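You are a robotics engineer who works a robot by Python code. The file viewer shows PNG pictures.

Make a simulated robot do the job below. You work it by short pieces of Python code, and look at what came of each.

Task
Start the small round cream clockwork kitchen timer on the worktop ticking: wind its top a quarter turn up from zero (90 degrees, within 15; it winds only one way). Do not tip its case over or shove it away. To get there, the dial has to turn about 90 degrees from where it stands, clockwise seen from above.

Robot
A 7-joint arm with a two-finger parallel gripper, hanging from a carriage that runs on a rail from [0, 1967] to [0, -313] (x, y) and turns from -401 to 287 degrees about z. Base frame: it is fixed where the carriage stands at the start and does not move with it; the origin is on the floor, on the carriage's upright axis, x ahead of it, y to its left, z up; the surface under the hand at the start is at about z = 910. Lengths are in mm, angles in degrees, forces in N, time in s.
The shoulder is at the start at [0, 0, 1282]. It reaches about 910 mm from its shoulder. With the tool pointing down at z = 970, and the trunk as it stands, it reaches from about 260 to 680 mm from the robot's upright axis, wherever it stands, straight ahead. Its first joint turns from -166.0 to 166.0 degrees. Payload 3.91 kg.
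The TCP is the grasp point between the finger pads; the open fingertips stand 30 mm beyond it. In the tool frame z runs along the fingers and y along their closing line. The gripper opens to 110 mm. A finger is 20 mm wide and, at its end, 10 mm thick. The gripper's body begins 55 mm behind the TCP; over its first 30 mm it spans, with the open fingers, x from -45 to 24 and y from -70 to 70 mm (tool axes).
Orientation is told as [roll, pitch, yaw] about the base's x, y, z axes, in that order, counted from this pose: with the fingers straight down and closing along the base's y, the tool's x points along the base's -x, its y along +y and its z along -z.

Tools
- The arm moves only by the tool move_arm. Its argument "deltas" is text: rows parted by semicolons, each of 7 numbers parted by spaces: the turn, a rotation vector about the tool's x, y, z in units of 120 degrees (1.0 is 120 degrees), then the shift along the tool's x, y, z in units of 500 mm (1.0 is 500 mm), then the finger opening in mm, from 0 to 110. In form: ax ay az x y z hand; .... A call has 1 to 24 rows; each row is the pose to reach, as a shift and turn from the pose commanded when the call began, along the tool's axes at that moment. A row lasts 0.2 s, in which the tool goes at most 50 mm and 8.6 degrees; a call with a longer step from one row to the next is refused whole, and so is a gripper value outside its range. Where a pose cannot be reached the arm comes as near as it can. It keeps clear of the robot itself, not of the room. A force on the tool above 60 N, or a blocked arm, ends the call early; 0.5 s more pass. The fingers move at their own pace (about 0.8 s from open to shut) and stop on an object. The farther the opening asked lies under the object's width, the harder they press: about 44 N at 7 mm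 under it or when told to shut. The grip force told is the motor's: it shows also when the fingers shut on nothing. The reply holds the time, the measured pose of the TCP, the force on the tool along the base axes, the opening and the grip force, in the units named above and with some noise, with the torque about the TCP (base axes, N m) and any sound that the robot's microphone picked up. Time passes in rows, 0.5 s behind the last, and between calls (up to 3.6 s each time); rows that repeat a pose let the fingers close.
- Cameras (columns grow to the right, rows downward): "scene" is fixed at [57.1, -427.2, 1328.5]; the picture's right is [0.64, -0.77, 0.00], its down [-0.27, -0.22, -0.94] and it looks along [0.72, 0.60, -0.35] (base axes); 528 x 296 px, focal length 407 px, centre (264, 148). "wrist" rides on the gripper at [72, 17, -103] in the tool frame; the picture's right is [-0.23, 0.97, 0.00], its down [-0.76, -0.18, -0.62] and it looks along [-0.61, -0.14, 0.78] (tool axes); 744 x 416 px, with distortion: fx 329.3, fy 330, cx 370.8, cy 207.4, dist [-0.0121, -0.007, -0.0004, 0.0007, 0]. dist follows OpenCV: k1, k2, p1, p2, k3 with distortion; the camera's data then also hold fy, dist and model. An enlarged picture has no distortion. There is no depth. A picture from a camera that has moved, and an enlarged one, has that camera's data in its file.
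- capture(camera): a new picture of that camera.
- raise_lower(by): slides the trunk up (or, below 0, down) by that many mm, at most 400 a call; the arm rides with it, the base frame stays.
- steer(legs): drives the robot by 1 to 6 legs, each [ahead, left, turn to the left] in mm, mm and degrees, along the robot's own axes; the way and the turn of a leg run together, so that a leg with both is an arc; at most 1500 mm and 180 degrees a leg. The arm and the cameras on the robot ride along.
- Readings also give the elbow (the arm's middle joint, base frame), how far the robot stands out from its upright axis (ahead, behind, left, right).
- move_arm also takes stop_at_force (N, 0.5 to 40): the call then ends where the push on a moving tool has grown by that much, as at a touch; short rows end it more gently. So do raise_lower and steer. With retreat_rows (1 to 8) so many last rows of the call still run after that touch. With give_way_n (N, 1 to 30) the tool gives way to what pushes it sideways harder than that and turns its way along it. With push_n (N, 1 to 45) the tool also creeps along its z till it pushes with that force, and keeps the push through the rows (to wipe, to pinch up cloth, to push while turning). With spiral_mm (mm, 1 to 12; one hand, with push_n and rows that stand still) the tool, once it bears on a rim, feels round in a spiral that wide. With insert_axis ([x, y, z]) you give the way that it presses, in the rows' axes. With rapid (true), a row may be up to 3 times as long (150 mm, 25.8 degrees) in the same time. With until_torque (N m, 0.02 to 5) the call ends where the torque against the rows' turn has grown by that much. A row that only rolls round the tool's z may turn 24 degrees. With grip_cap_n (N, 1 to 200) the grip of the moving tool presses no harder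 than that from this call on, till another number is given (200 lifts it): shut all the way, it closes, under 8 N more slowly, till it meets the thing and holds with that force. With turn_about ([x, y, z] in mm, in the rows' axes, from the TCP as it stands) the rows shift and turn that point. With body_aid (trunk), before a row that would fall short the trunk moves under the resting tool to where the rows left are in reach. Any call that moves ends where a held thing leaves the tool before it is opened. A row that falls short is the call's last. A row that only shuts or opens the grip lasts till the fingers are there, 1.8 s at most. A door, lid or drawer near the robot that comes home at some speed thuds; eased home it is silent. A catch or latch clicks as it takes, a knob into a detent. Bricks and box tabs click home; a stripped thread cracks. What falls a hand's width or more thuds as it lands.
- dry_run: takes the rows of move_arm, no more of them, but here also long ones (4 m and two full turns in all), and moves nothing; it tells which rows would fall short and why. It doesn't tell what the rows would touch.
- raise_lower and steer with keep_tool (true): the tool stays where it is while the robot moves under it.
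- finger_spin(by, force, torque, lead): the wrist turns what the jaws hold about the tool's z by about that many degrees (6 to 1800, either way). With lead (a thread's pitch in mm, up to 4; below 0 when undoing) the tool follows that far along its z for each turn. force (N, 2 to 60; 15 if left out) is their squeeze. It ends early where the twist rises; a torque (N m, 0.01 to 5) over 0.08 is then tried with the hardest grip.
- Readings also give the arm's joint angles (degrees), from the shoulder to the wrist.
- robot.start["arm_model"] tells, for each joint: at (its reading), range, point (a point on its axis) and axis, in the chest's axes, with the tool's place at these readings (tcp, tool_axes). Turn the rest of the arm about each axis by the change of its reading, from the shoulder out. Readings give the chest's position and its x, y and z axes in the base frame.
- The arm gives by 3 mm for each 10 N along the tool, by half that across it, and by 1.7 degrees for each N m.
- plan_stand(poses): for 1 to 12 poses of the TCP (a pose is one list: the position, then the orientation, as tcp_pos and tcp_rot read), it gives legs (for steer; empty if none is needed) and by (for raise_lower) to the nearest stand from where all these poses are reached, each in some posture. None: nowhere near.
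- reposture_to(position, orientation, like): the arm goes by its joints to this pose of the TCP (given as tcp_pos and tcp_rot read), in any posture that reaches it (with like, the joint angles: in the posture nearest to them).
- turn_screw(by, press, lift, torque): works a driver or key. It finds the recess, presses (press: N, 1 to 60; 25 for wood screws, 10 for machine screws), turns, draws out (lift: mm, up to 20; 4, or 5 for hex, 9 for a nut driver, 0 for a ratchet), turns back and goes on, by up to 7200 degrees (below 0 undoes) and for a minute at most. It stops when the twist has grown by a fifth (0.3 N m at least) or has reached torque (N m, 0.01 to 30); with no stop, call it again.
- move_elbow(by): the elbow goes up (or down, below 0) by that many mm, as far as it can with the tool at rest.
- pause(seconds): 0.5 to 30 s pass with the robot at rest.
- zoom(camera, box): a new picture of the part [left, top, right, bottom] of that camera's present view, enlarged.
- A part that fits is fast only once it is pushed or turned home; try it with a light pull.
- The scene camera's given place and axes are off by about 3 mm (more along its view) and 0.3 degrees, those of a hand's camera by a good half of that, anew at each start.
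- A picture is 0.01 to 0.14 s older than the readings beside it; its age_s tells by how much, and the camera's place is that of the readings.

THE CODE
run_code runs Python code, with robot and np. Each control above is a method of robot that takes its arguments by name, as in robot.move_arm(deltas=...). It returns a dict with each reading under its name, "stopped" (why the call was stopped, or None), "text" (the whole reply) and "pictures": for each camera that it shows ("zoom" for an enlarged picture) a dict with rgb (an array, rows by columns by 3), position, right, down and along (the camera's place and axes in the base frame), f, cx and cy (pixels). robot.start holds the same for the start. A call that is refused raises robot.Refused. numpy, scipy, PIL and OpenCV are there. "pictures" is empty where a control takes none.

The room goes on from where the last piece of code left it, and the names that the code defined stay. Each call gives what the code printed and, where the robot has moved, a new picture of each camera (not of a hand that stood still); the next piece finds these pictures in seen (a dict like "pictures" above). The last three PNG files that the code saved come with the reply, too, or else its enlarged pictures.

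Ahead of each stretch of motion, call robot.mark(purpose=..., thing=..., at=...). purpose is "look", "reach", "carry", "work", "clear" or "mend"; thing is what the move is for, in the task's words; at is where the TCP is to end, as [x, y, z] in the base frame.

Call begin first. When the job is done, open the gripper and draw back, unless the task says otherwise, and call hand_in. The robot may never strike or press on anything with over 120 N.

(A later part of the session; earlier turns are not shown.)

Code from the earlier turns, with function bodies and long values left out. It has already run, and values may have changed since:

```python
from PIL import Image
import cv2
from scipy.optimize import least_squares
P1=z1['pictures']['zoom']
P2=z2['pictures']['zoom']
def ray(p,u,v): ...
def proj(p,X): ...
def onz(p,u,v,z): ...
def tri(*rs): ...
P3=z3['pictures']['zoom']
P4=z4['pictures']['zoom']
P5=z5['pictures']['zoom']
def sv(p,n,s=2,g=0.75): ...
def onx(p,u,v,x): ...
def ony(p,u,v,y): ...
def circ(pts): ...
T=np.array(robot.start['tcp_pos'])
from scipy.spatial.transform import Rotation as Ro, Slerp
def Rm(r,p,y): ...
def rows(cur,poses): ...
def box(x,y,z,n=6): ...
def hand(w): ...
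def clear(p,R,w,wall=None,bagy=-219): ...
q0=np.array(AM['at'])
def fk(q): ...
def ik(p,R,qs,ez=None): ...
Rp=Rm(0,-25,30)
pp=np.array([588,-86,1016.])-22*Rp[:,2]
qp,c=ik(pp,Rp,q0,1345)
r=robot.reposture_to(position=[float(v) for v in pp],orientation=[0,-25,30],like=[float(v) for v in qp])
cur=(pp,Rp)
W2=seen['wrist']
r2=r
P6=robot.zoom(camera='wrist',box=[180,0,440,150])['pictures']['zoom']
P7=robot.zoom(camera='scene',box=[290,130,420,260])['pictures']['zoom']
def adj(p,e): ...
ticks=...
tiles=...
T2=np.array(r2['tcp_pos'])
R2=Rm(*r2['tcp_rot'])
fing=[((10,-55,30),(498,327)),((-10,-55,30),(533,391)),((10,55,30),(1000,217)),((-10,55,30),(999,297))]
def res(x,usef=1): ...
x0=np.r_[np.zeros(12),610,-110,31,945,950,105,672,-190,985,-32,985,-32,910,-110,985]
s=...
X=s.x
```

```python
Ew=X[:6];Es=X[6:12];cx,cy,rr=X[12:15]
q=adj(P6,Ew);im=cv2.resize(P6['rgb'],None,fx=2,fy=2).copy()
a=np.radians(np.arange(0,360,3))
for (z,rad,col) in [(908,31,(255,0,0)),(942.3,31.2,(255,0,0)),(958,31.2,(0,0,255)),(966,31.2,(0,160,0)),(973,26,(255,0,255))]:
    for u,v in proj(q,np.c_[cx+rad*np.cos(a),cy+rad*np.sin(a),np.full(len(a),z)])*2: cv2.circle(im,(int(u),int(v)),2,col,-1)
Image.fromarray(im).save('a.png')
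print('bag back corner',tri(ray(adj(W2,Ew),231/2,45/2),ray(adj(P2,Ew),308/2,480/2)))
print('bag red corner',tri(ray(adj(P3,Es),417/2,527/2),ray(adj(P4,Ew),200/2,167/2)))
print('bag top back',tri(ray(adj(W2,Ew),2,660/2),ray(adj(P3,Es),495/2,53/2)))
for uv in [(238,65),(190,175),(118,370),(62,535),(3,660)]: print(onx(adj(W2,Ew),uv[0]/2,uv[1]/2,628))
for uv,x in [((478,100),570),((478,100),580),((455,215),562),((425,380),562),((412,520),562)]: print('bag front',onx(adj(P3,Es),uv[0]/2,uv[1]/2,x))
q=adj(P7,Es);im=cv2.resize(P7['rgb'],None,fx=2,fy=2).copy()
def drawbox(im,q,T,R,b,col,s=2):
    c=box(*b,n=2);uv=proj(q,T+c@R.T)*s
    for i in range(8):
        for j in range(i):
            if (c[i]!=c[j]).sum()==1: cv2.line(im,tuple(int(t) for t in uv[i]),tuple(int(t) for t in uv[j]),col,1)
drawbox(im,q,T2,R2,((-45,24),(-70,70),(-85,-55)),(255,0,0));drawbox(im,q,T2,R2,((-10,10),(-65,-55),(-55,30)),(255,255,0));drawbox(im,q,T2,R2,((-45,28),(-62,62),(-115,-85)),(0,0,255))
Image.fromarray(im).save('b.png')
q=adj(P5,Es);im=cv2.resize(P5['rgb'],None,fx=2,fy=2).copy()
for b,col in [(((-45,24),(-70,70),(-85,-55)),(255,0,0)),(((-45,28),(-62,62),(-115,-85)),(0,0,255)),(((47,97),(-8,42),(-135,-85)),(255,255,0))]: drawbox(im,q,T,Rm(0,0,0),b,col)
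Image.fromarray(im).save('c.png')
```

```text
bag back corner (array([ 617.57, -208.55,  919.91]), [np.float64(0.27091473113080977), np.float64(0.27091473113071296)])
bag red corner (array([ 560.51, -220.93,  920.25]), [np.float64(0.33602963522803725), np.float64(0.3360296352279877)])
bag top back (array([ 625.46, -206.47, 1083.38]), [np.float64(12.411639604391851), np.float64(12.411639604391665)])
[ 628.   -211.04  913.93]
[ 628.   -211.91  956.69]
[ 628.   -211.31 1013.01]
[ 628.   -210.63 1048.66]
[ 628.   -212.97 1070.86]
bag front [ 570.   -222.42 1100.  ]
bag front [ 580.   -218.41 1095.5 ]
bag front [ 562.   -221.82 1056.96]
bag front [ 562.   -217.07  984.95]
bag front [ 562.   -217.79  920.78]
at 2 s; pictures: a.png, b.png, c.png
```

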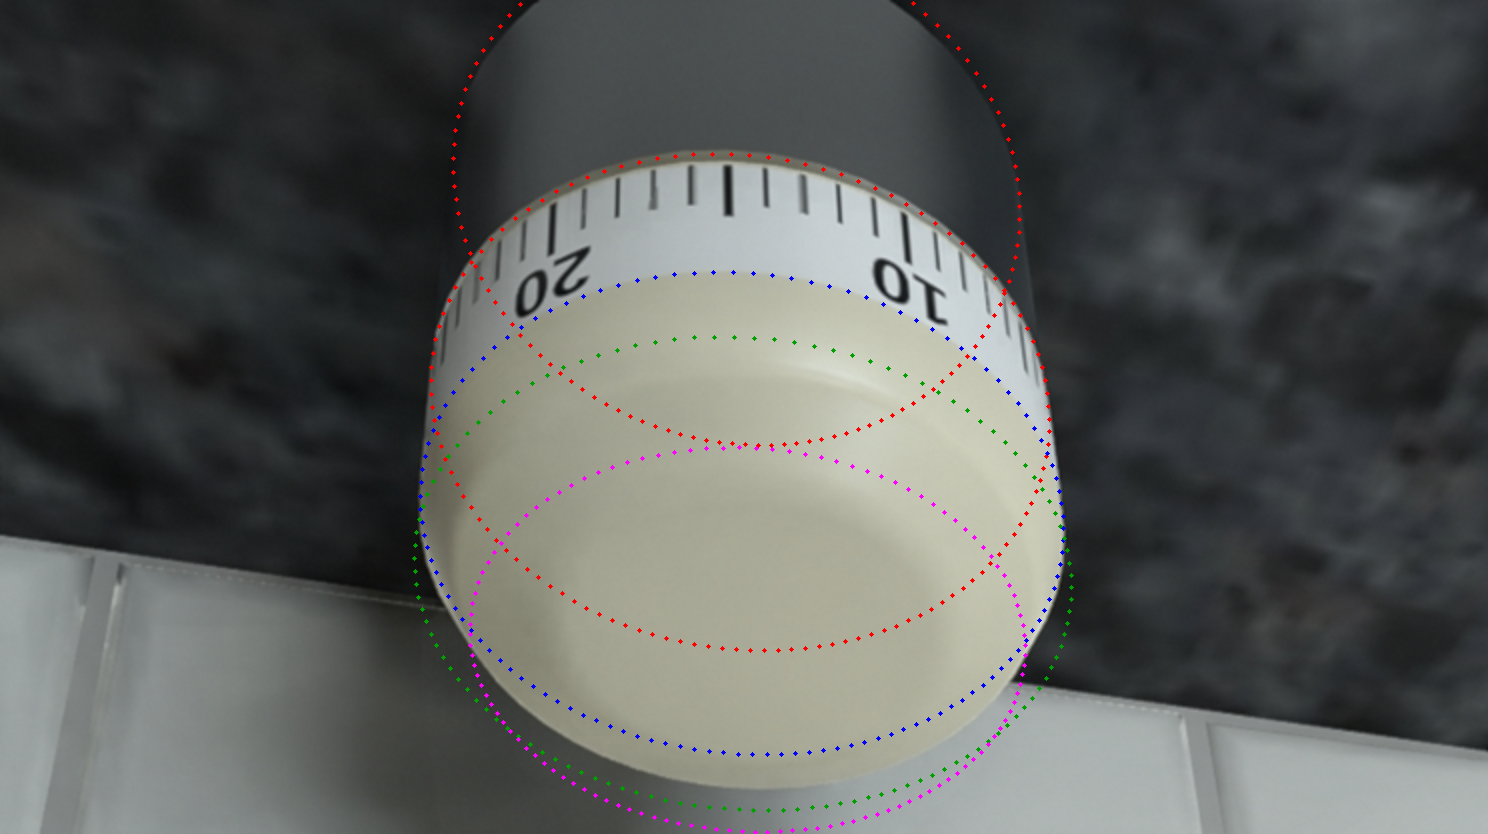

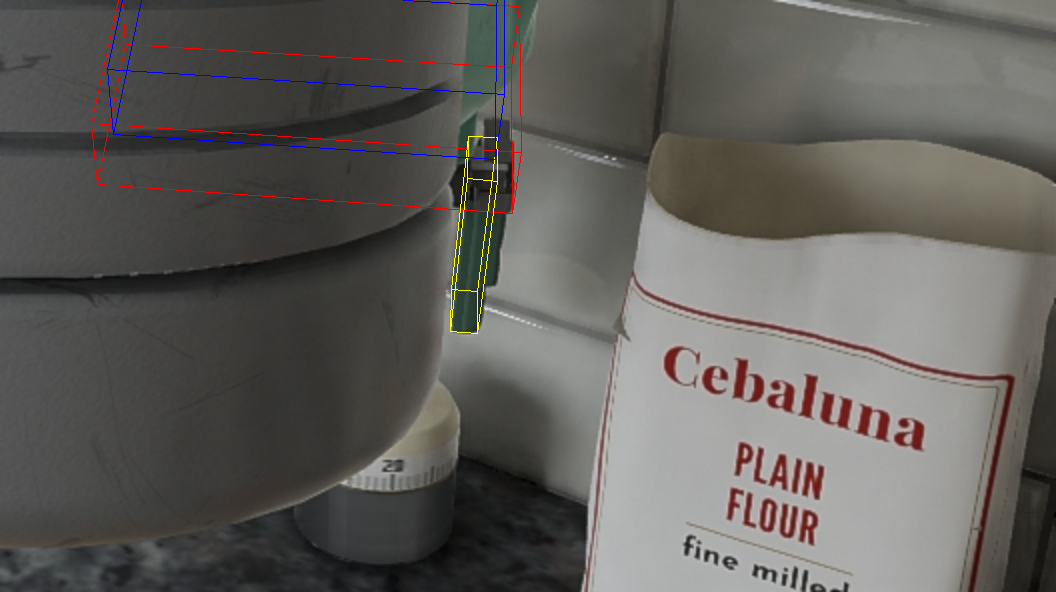

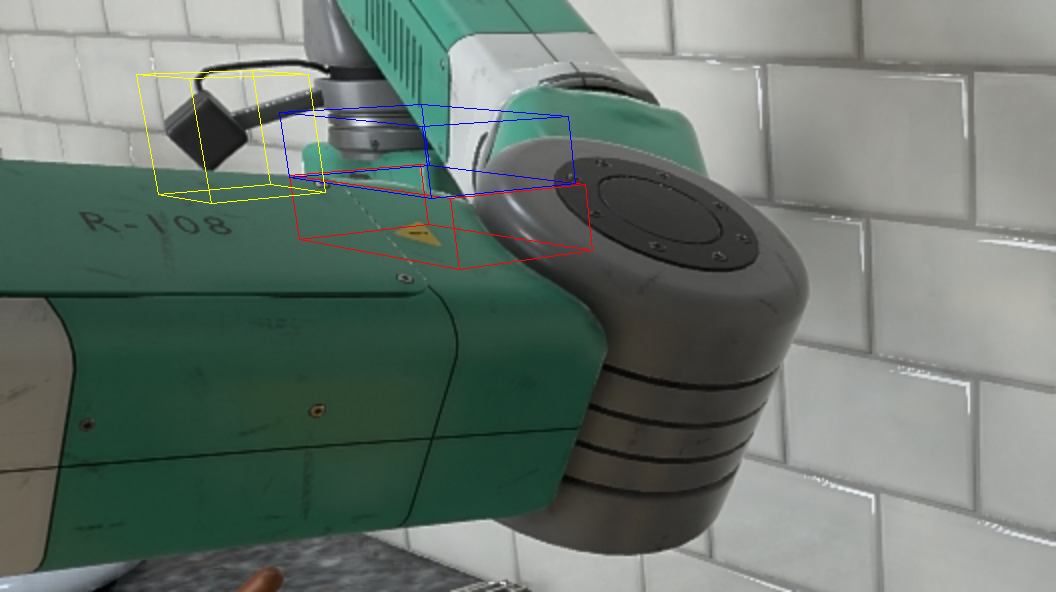

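```python
C=np.array([611.5,-107.7,956.]);TH=25;Y0=33
def mj(t): return 10*t**3-15*t**4+6*t**5
def sm(t): return 3*t*t-2*t**3
G0=cur[0]+22*cur[1][:,2];G1=np.array([611.,-107.5,1008.])
ps=[];N=9
for i in range(1,N+1):
    s_=sm(i/N);G=(1-s_)**2*G0+2*s_*(1-s_)*G1+s_**2*C;R=Rm(0,-TH,30+(Y0-30)*s_)
    ps.append((G-22*R[:,2],R,110-30*i/N))
robot.mark(purpose='reach',thing='kitchen timer top',at=[float(v) for v in ps[-1][0]])
r=robot.move_arm(deltas=rows(cur,ps));print(r['text']);cur=ps[-1][:2];print(cur[0])
```

```text
time_s: 4.3
tcp_pos: [604.5, -112.1, 975.1]
tcp_rot: [-0.3, -25.0, 33.0]
contact_force: [0.6, -0.5, 0.2]
wrist_torque: [-0.01, 0.01, 0.01]
width: 80.0
gripper_force: 0.1
joint angles: [58.7, 83.2, -100.6, 85.0, 86.6, -54.0, -6.6]
elbow: [215.7, -283.6, 1231.9]
joints allow a turn about the tool's z of: [180.0, -160.0]
trunk travel left (down, up): [-202.0, 378.0]
robot x, y, heading: [1.8, -0.6, -0.1]
stands out: [649.0, 97.0, 97.0, 349.0]
chest position: [0.6, -0.5, 1280.9]
chest axes: [[1.0, 0.0, 0.0], [0.0, 1.0, 0.0], [0.0, 0.0, 1.0]]
[ 603.7  -112.76  975.94]
at 4 s; pictures: scene, wrist
```

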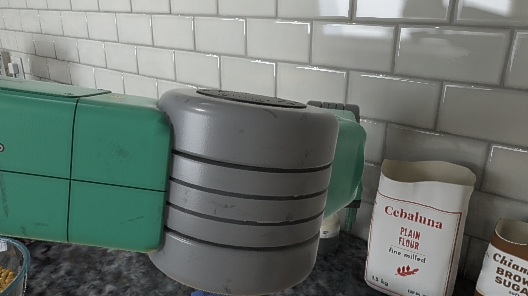

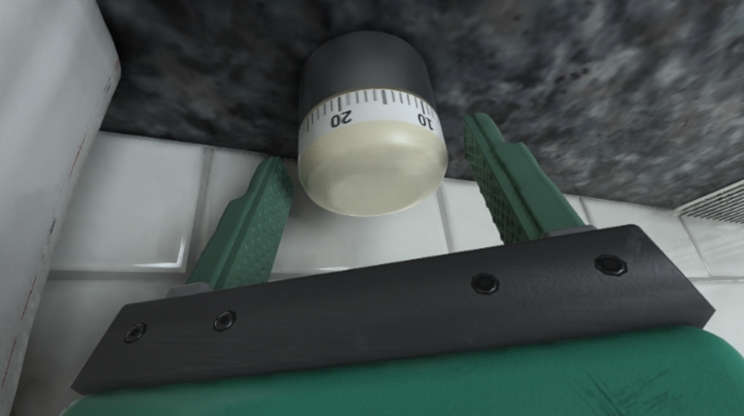

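```python
W3=seen['wrist'];r3=r;T3=np.array(r['tcp_pos']);R3=Rm(*r['tcp_rot'])
P8=robot.zoom(camera='wrist',box=[200,20,560,225])['pictures']['zoom']
q=adj(P8,Ew);im=cv2.resize(P8['rgb'],None,fx=2,fy=2).copy()
for m in (5,10,15,20,25):
    a=np.radians(X[17]+6*m)
    for z in X[15:17]:
        u,v=proj(q,[cx+rr*np.cos(a),cy+rr*np.sin(a),z])[0]*2;cv2.circle(im,(int(u),int(v)),3,(255,0,0),-1);print(m,round(u),round(v))
for sy in (1,-1): drawbox(im,q,T3,R3,((-10,10),(40*sy,50*sy),(-20,30)),(255,255,0))
Image.fromarray(im).save('a.png')
print(T3+22*R3[:,2])
ps=[(C-22*Rm(0,-TH,y)[:,2],Rm(0,-TH,y),55) for y in np.linspace(Y0-7.5,Y0-90,12)]
print(robot.dry_run(deltas=rows(cur,ps))['text'])
```

```text
5 987 399
5 1000 451
10 911 309
10 924 364
15 755 266
15 764 323
20 575 295
20 579 352
25 448 382
25 448 438
[ 612.36 -107.13  955.16]
every row is in reach
at 4 s; pictures: scene, wrist, a.png
```

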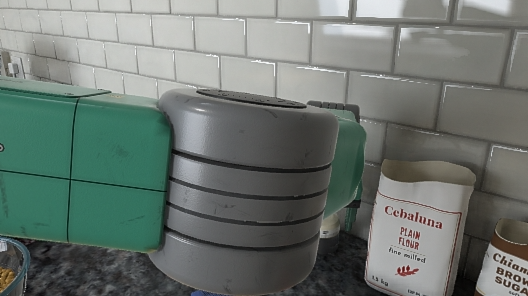

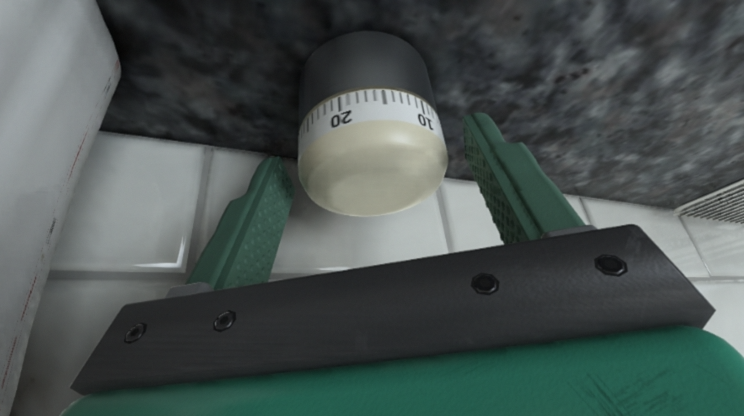

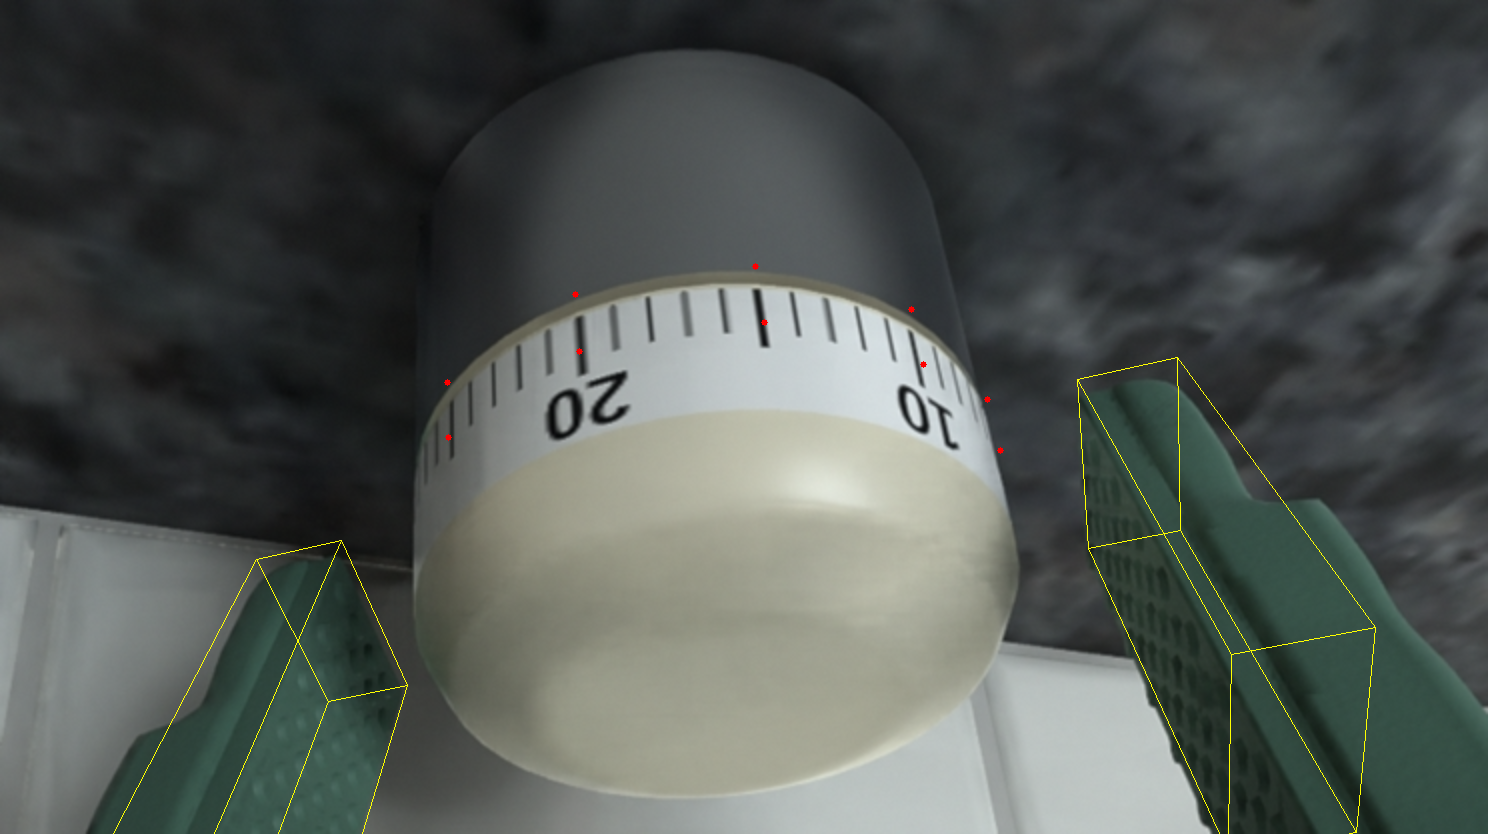

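```python
ticks.append((P8,'w',{15:((757,290),(765,347)),10:((911,332),(923,386)),20:((579,317),(583,375)),25:((452,401),(452,458))}))
print(P8['position'],W3['position'],P6['position'],W2['position'])
for uf in (0,1):
    s=least_squares(res,X,args=(uf,));print(s.cost,s.x[:12],'\n',s.x[12:]);print(np.sqrt(np.diag(np.linalg.inv(s.jac.T@s.jac)))[12:19])
    print('table',circ(np.array([onz(adj(P8,s.x[:6]),u/2,v/2,910) for u,v in [(440,175),(500,105),(600,60),(700,49),(800,66),(880,115),(925,175)]])))
    print('tips',[R3.T@((lambda o,d:o+d*((sy*40-(R3[:,1]@(o-T3)))/(R3[:,1]@d)))(*ray(adj(P8,s.x[:6]),u/2,v/2))-T3) for sy,u,v in [(1,1078,388),(1,1088,548),(-1,345,550),(-1,407,686)]])
```

```text
[ 505.2 -158.5 1039. ] [ 505.2 -158.5 1039. ] [ 477.5 -132.7 1099. ] [ 477.5 -132.7 1099. ]
43.3437131655333 [-0.1  -1.66 13.79 -0.66 -0.11 -0.13  2.42 -3.48  3.98  0.47  0.3  -0.09] 
 [ 619.19 -105.74   30.26  945.24  951.75  102.6   684.35 -175.99  984.96
  -27.34  984.76  -26.07  911.94 -101.49  986.67]
[1.38 1.62 0.14 1.71 1.7  0.22 2.15]
table [ 622.69 -104.7    31.12]
tips [array([-6.6 , 40.  , 53.02]), array([-27.86,  40.  ,  52.71]), array([  4.13, -40.  ,  29.75]), array([-13.71, -40.  ,  29.53])]
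72.19242813717932 [ 1.86 -4.2   7.08 -0.48 -0.4   0.06  1.12 -2.34  3.    0.34  0.17 -0.02] 
 [ 611.63 -107.15   30.27  945.89  952.42  102.29  676.22 -177.62  985.53
  -29.44  985.41  -28.07  912.7  -103.18  987.15]
[0.75 0.45 0.14 0.7  0.69 0.19 1.79]
table [ 615.79 -105.95   31.32]
tips [array([ 6.58, 40.  , 34.68]), array([-12.88,  40.  ,  35.06]), array([  7.29, -40.  ,  32.66]), array([-11.33, -40.  ,  32.25])]
at 4 s; pictures: none, as the robot has not moved
```

```python
fing3=[((10,40,30),(1078,386)),((-10,40,30),(1088,548)),((10,-40,30),(344,548)),((-10,-40,30),(407,686))]
def res2(x):
    E={'w':x[:6],'s':x[6:12]};cx,cy,rr,za,zb,ph,wx=x[12:19];o=[]
    V={id(P2):x[27:33],id(P4):x[27:33],id(P6):x[33:39],id(W2):x[33:39],id(P8):x[39:45]}
    A=lambda p,k:adj(p,E[k]+V.get(id(p),np.zeros(6)))
    o+=list(x[:6]/[1.8,1.8,2.5,.2,.2,.2])+list(x[6:12]/[3,3,5,.3,.3,.3])+list(x[27:45]/([1,1,1,.25,.25,.25]*3))
    for p,k,d in ticks:
        q=A(p,k)
        for m,uvs in d.items():
            a=np.radians(ph+6*m)
            for z,uv in zip((za,zb),uvs):
                o+=list((proj(q,[cx+rr*np.cos(a),cy+rr*np.sin(a),z])[0]-np.array(uv)/2)/p['f']/0.001)
    for i,t in enumerate(tiles):
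        for p,k,u,v in t:
            o+=list((proj(A(p,k),[wx,*x[19+2*i:21+2*i]])[0]-np.array([u,v])/2)/p['f']/0.003)
    for a,b in fing: o+=list((proj(adj(W2,E['w']),T2+R2@np.array(a))[0]-np.array(b)/2)/1.5)
    for a,b in fing3: o+=list((proj(adj(P8,E['w']),T3+R3@np.array(a))[0]-np.array(b)/2)/3)
    return np.array(o)
s=least_squares(res2,np.r_[X,np.zeros(18)]);x=s.x;print(s.cost,x[:12],'\n',x[12:27],'\n',x[27:].reshape(3,6))
qa=adj(P8,x[:6]+x[39:45]);qb=adj(P8,x[:6])
Mx=lambda q:np.array([q['right'],q['down'],q['along']]).T
cc=qb['position']+Mx(qb)@Mx(qa).T@(np.array([x[12],x[13],x[15]])-qa['position'])
print('dial axis at tick foot, as the present readings have it',cc,'G',T3+22*R3[:,2],'lowest corner',(T3+R3@np.array([10,0,30]))[2])
X2=x
```

```text
15.52582964036878 [ 0.44 -2.43  3.27  0.03  0.04  0.08  1.12 -1.97 -0.52  0.31  0.15 -0.01] 
 [ 611.72 -107.4    31.11  944.49  951.29  102.54  678.44 -179.02  984.13
  -27.31  984.03  -25.48  908.94 -103.    986.04] 
 [[-0.09  0.12 -0.08 -0.07 -0.01  0.05]
 [ 0.1   0.46  0.69  0.    0.02  0.02]
 [ 0.11 -0.83 -0.6   0.06  0.06 -0.12]]
dial axis at tick foot, as the present readings have it [ 612.75 -107.29  945.06] G [ 612.36 -107.13  955.16] lowest corner 943.6849564747805
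at 4 s; pictures: none, as the robot has not moved
```

```python
p=cur[0]+[0.3,-0.1,1.5]
robot.mark(purpose='reach',thing='kitchen timer top',at=[float(v) for v in p])
r=robot.move_arm(deltas=rows(cur,[(p,cur[1],70),(p,cur[1],0)]),grip_cap_n=28);print(r['text']);cur=(p,cur[1])
```

```text
time_s: 5.7
tcp_pos: [603.5, -112.7, 977.0]
tcp_rot: [0.1, -25.0, 32.9]
contact_force: [-1.2, -0.3, 0.3]
wrist_torque: [0.01, -0.03, -0.04]
width: 60.9
gripper_force: 25.9
joint angles: [58.7, 83.2, -100.4, 84.9, 86.9, -54.3, -6.6]
elbow: [215.7, -283.6, 1231.9]
joints allow a turn about the tool's z of: [180.0, -160.0]
trunk travel left (down, up): [-202.0, 378.0]
robot x, y, heading: [1.8, -0.6, -0.1]
stands out: [644.0, 97.0, 97.0, 349.0]
chest position: [0.6, -0.5, 1280.9]
chest axes: [[1.0, 0.0, 0.0], [0.0, 1.0, 0.0], [0.0, 0.0, 1.0]]
at 6 s; pictures: scene, wrist
```

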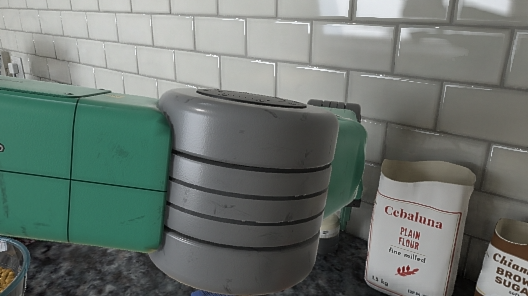

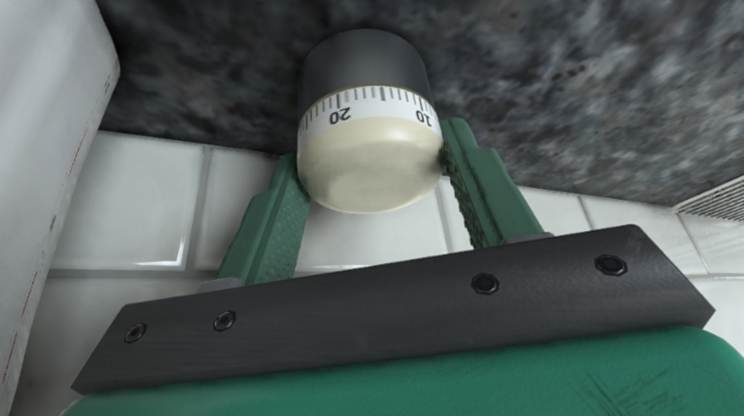

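```python
Gc=cur[0]+22*cur[1][:,2]
def wpose(y,dz=2.8,fw=0.6):
    R=Rm(0,-TH,y);h=np.array([np.cos(np.radians(y)),np.sin(np.radians(y)),0])
    return (Gc+[0,0,-dz]+fw*h-22*R[:,2],R,0)
ps=[wpose(Y0,1.6,0.35),wpose(Y0)]+[wpose(Y0-a) for a in (3,9,16,23,30,37,44,48)]
robot.mark(purpose='work',thing='kitchen timer top',at=[float(v) for v in wpose(Y0-90)[0]])
r=robot.move_arm(deltas=rows(cur,ps));print(r['text']);cur=ps[-1][:2]
P9=robot.zoom(camera='wrist',box=[200,20,560,225])['pictures']['zoom'];sv(P9,'a')
```

```text
time_s: 8.0
tcp_pos: [603.4, -107.1, 976.5]
tcp_rot: [-0.2, -25.2, -15.0]
contact_force: [0.4, -1.8, 6.4]
wrist_torque: [0.07, 0.06, 0.01]
width: 60.9
gripper_force: 25.6
joint angles: [54.3, 85.9, -103.7, 92.4, 62.4, -63.1, 62.1]
elbow: [236.8, -261.7, 1248.6]
joints allow a turn about the tool's z of: [160.0, -240.0]
trunk travel left (down, up): [-202.0, 378.0]
robot x, y, heading: [1.8, -0.6, -0.1]
stands out: [635.0, 98.0, 99.0, 340.0]
chest position: [1.1, -0.7, 1280.6]
chest axes: [[1.0, 0.0, 0.0005], [0.0, 1.0, -0.0002], [-0.0005, 0.0002, 1.0]]
at 8 s; pictures: scene, wrist, a.png
```

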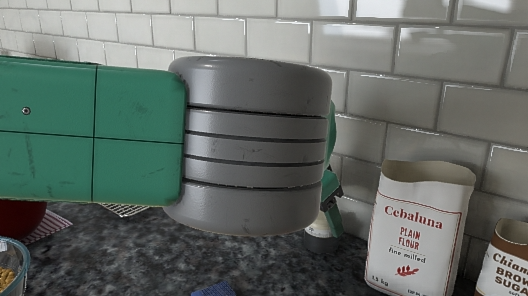

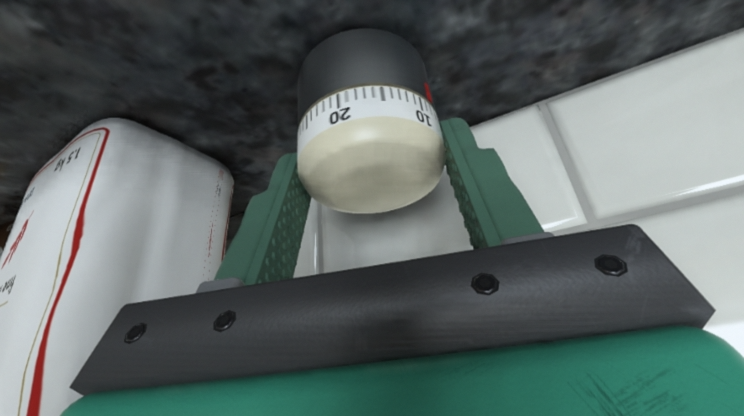

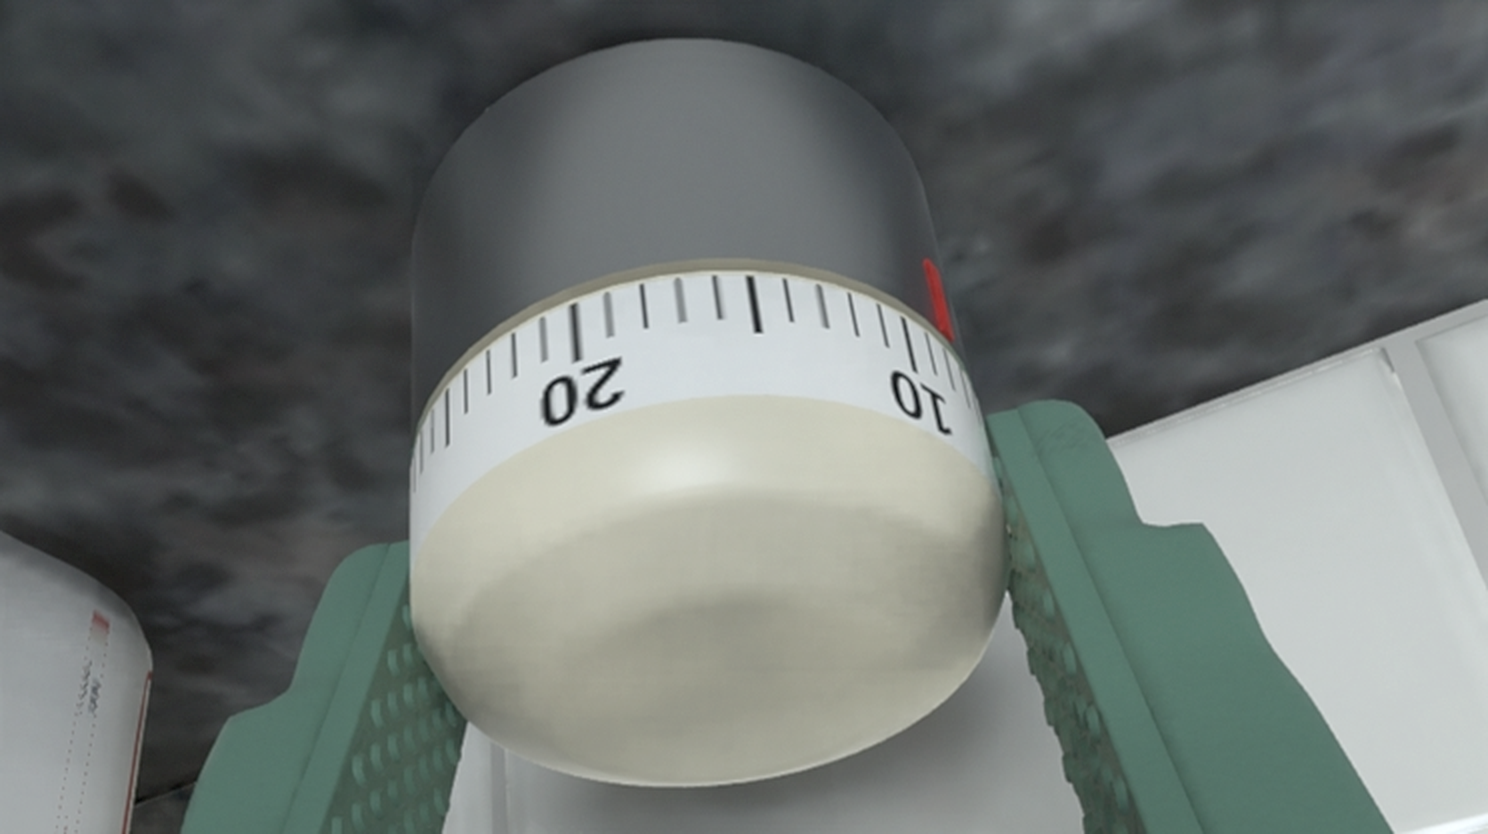

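```python
ps=[wpose(Y0-a,3.3,0.7) for a in (52,59,66,73,80,86,90,92)]
robot.mark(purpose='work',thing='kitchen timer top',at=[float(v) for v in ps[-1][0]])
r=robot.move_arm(deltas=rows(cur,ps),stop_at_force=14);print(r['text']);cur=ps[-1][:2]
P9=robot.zoom(camera='wrist',box=[200,20,560,225])['pictures']['zoom'];sv(P9,'a')
```

```text
time_s: 10.1
tcp_pos: [607.3, -101.0, 977.9]
tcp_rot: [-0.1, -25.2, -59.0]
contact_force: [-0.2, -1.3, 5.6]
wrist_torque: [0.03, 0.03, 0.0]
width: 60.9
gripper_force: 25.1
joint angles: [43.3, 84.5, -101.2, 82.8, 60.8, -83.4, 103.6]
elbow: [281.1, -216.2, 1236.7]
joints allow a turn about the tool's z of: [120.0, -280.0]
trunk travel left (down, up): [-202.0, 378.0]
robot x, y, heading: [1.8, -0.6, -0.1]
stands out: [655.0, 100.0, 100.0, 290.0]
chest position: [0.2, -0.2, 1275.8]
chest axes: [[1.0, 0.0, 0.0003], [0.0, 1.0, -0.0002], [-0.0003, 0.0002, 1.0]]
at 10 s; pictures: scene, wrist, a.png
```

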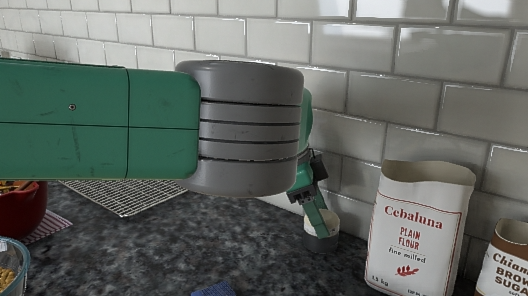

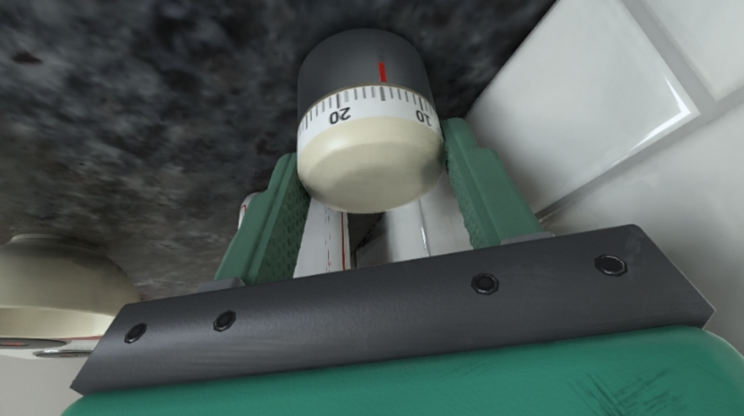

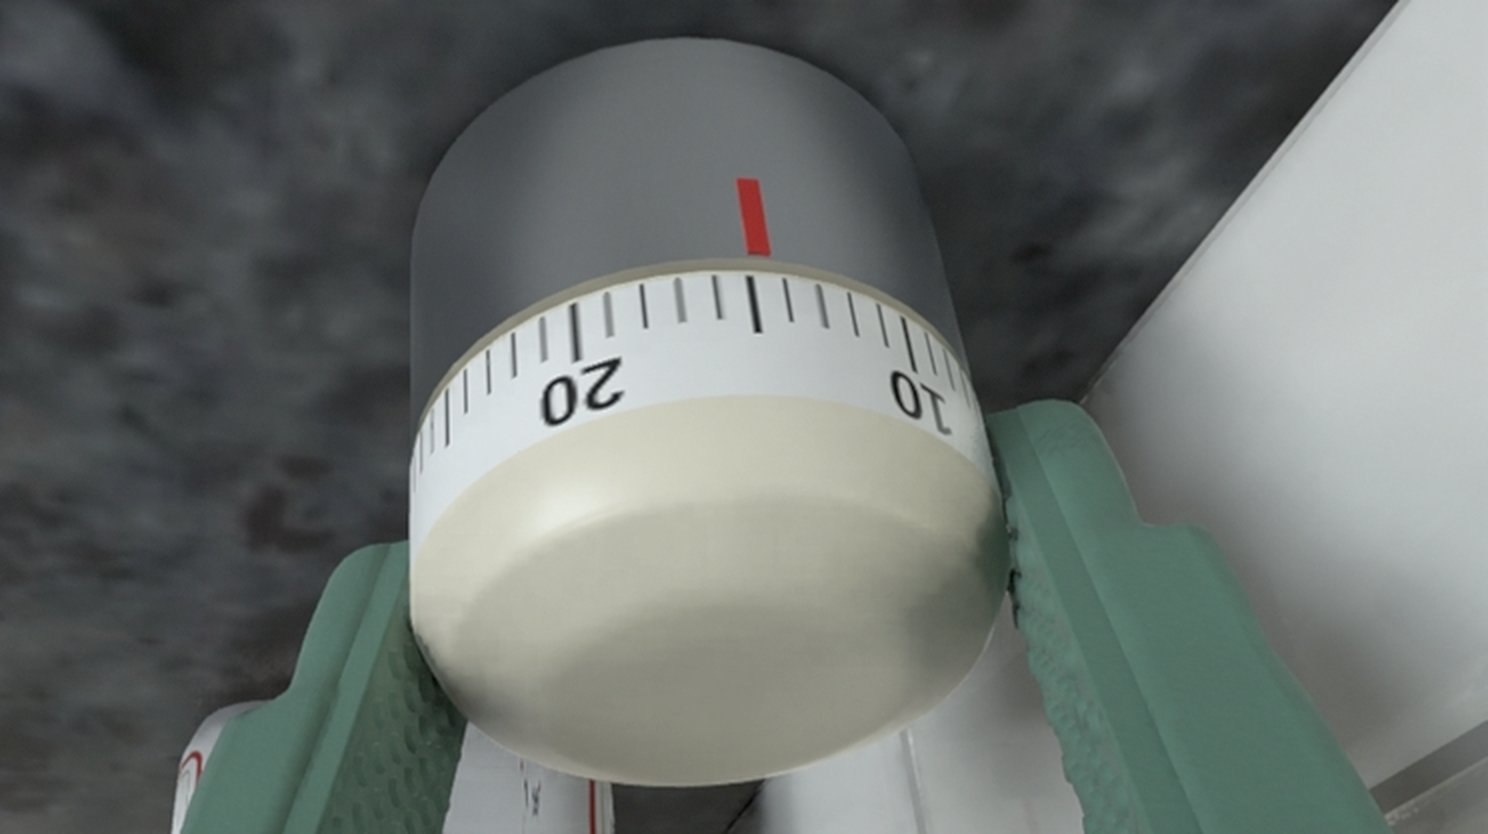

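```python
p0_,R_=cur;p1=p0_+[0,0,1.8]
ps=[(p1,R_,78),(p1,R_,78),(p1,R_,78)]
A_=p1-60*R_[:,2];B_=p1+np.array([-70,85,115.])
for i in range(1,9):
    s_=sm(i/8);ps.append(((1-s_)**2*p1+2*s_*(1-s_)*A_+s_**2*B_,R_,78))
robot.mark(purpose='clear',thing='kitchen timer',at=[float(v) for v in B_])
r=robot.move_arm(deltas=rows(cur,ps));print(r['text']);cur=ps[-1][:2]
w=r['pictures']['wrist'];u,v=proj(adj(w,X2[:6]),[612,-107,940])[0];print(u,v)
Pa=robot.zoom(camera='wrist',box=[int(u-90),max(0,int(v-55)),int(u+90),max(0,int(v-55))+110])['pictures']['zoom'];sv(Pa,'a')
Pb=robot.zoom(camera='scene',box=[282,195,362,265])['pictures']['zoom'];sv(Pb,'b')
```

```text
time_s: 12.7
tcp_pos: [536.4, -16.5, 1090.8]
tcp_rot: [0.0, -25.2, -59.0]
contact_force: [0.0, -0.5, 0.2]
wrist_torque: [-0.03, 0.03, 0.03]
width: 77.9
gripper_force: 0.2
joint angles: [43.3, 92.4, -92.6, 102.5, 69.4, -98.7, 117.1]
elbow: [283.2, -216.3, 1294.2]
joints allow a turn about the tool's z of: [60.0, -290.0]
trunk travel left (down, up): [-202.0, 378.0]
robot x, y, heading: [1.8, -0.6, -0.1]
stands out: [591.0, 100.0, 122.0, 288.0]
chest position: [-0.0, 0.8, 1280.1]
chest axes: [[1.0, 0.0, 0.0], [0.0, 1.0, 0.0], [0.0, 0.0, 1.0]]
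Traceback (most recent call last):
  File "code18", line 9, in <module>
    w=r['pictures']['wrist'];u,v=proj(adj(w,X2[:6]),[612,-107,940])[0];print(u,v)
      ~~~~~~~~~~~~~^^^^^^^^^
KeyError: 'wrist'
at 13 s; pictures: scene, wrist
```

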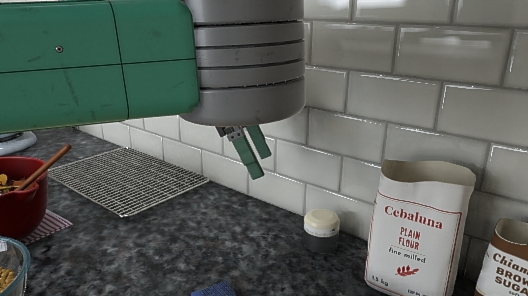

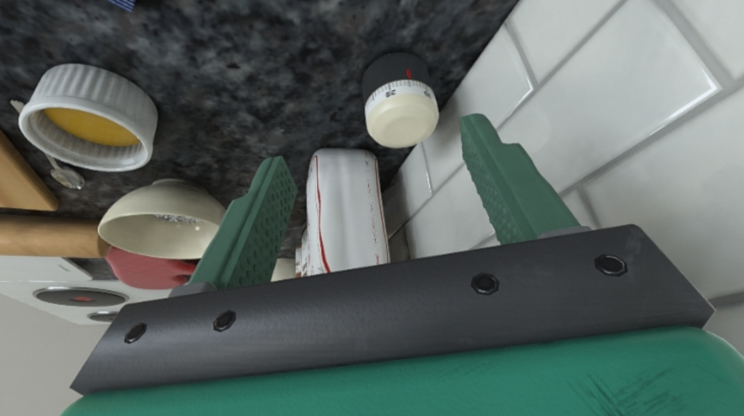

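```python
Pa=robot.zoom(camera='wrist',box=[310,45,490,155])['pictures']['zoom'];sv(Pa,'a',1)
Pb=robot.zoom(camera='scene',box=[282,195,362,265])['pictures']['zoom']
Image.fromarray(np.hstack([P1['rgb'],Pb['rgb']])).save('b.png')
```

```text
at 13 s; pictures: a.png, b.png
```

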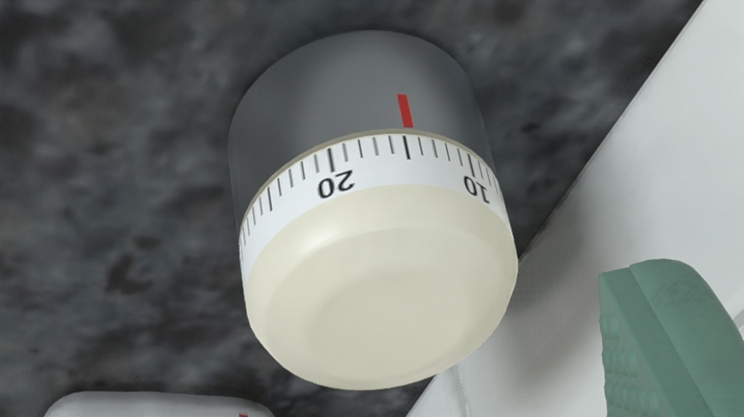

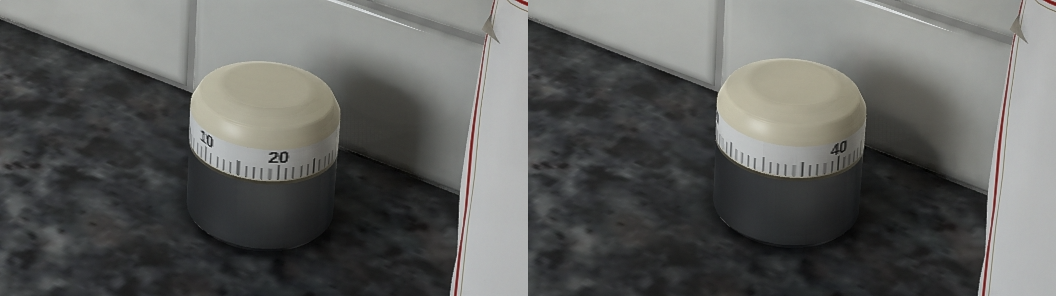

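Request:
hand_in()

```text
Handed in.
```

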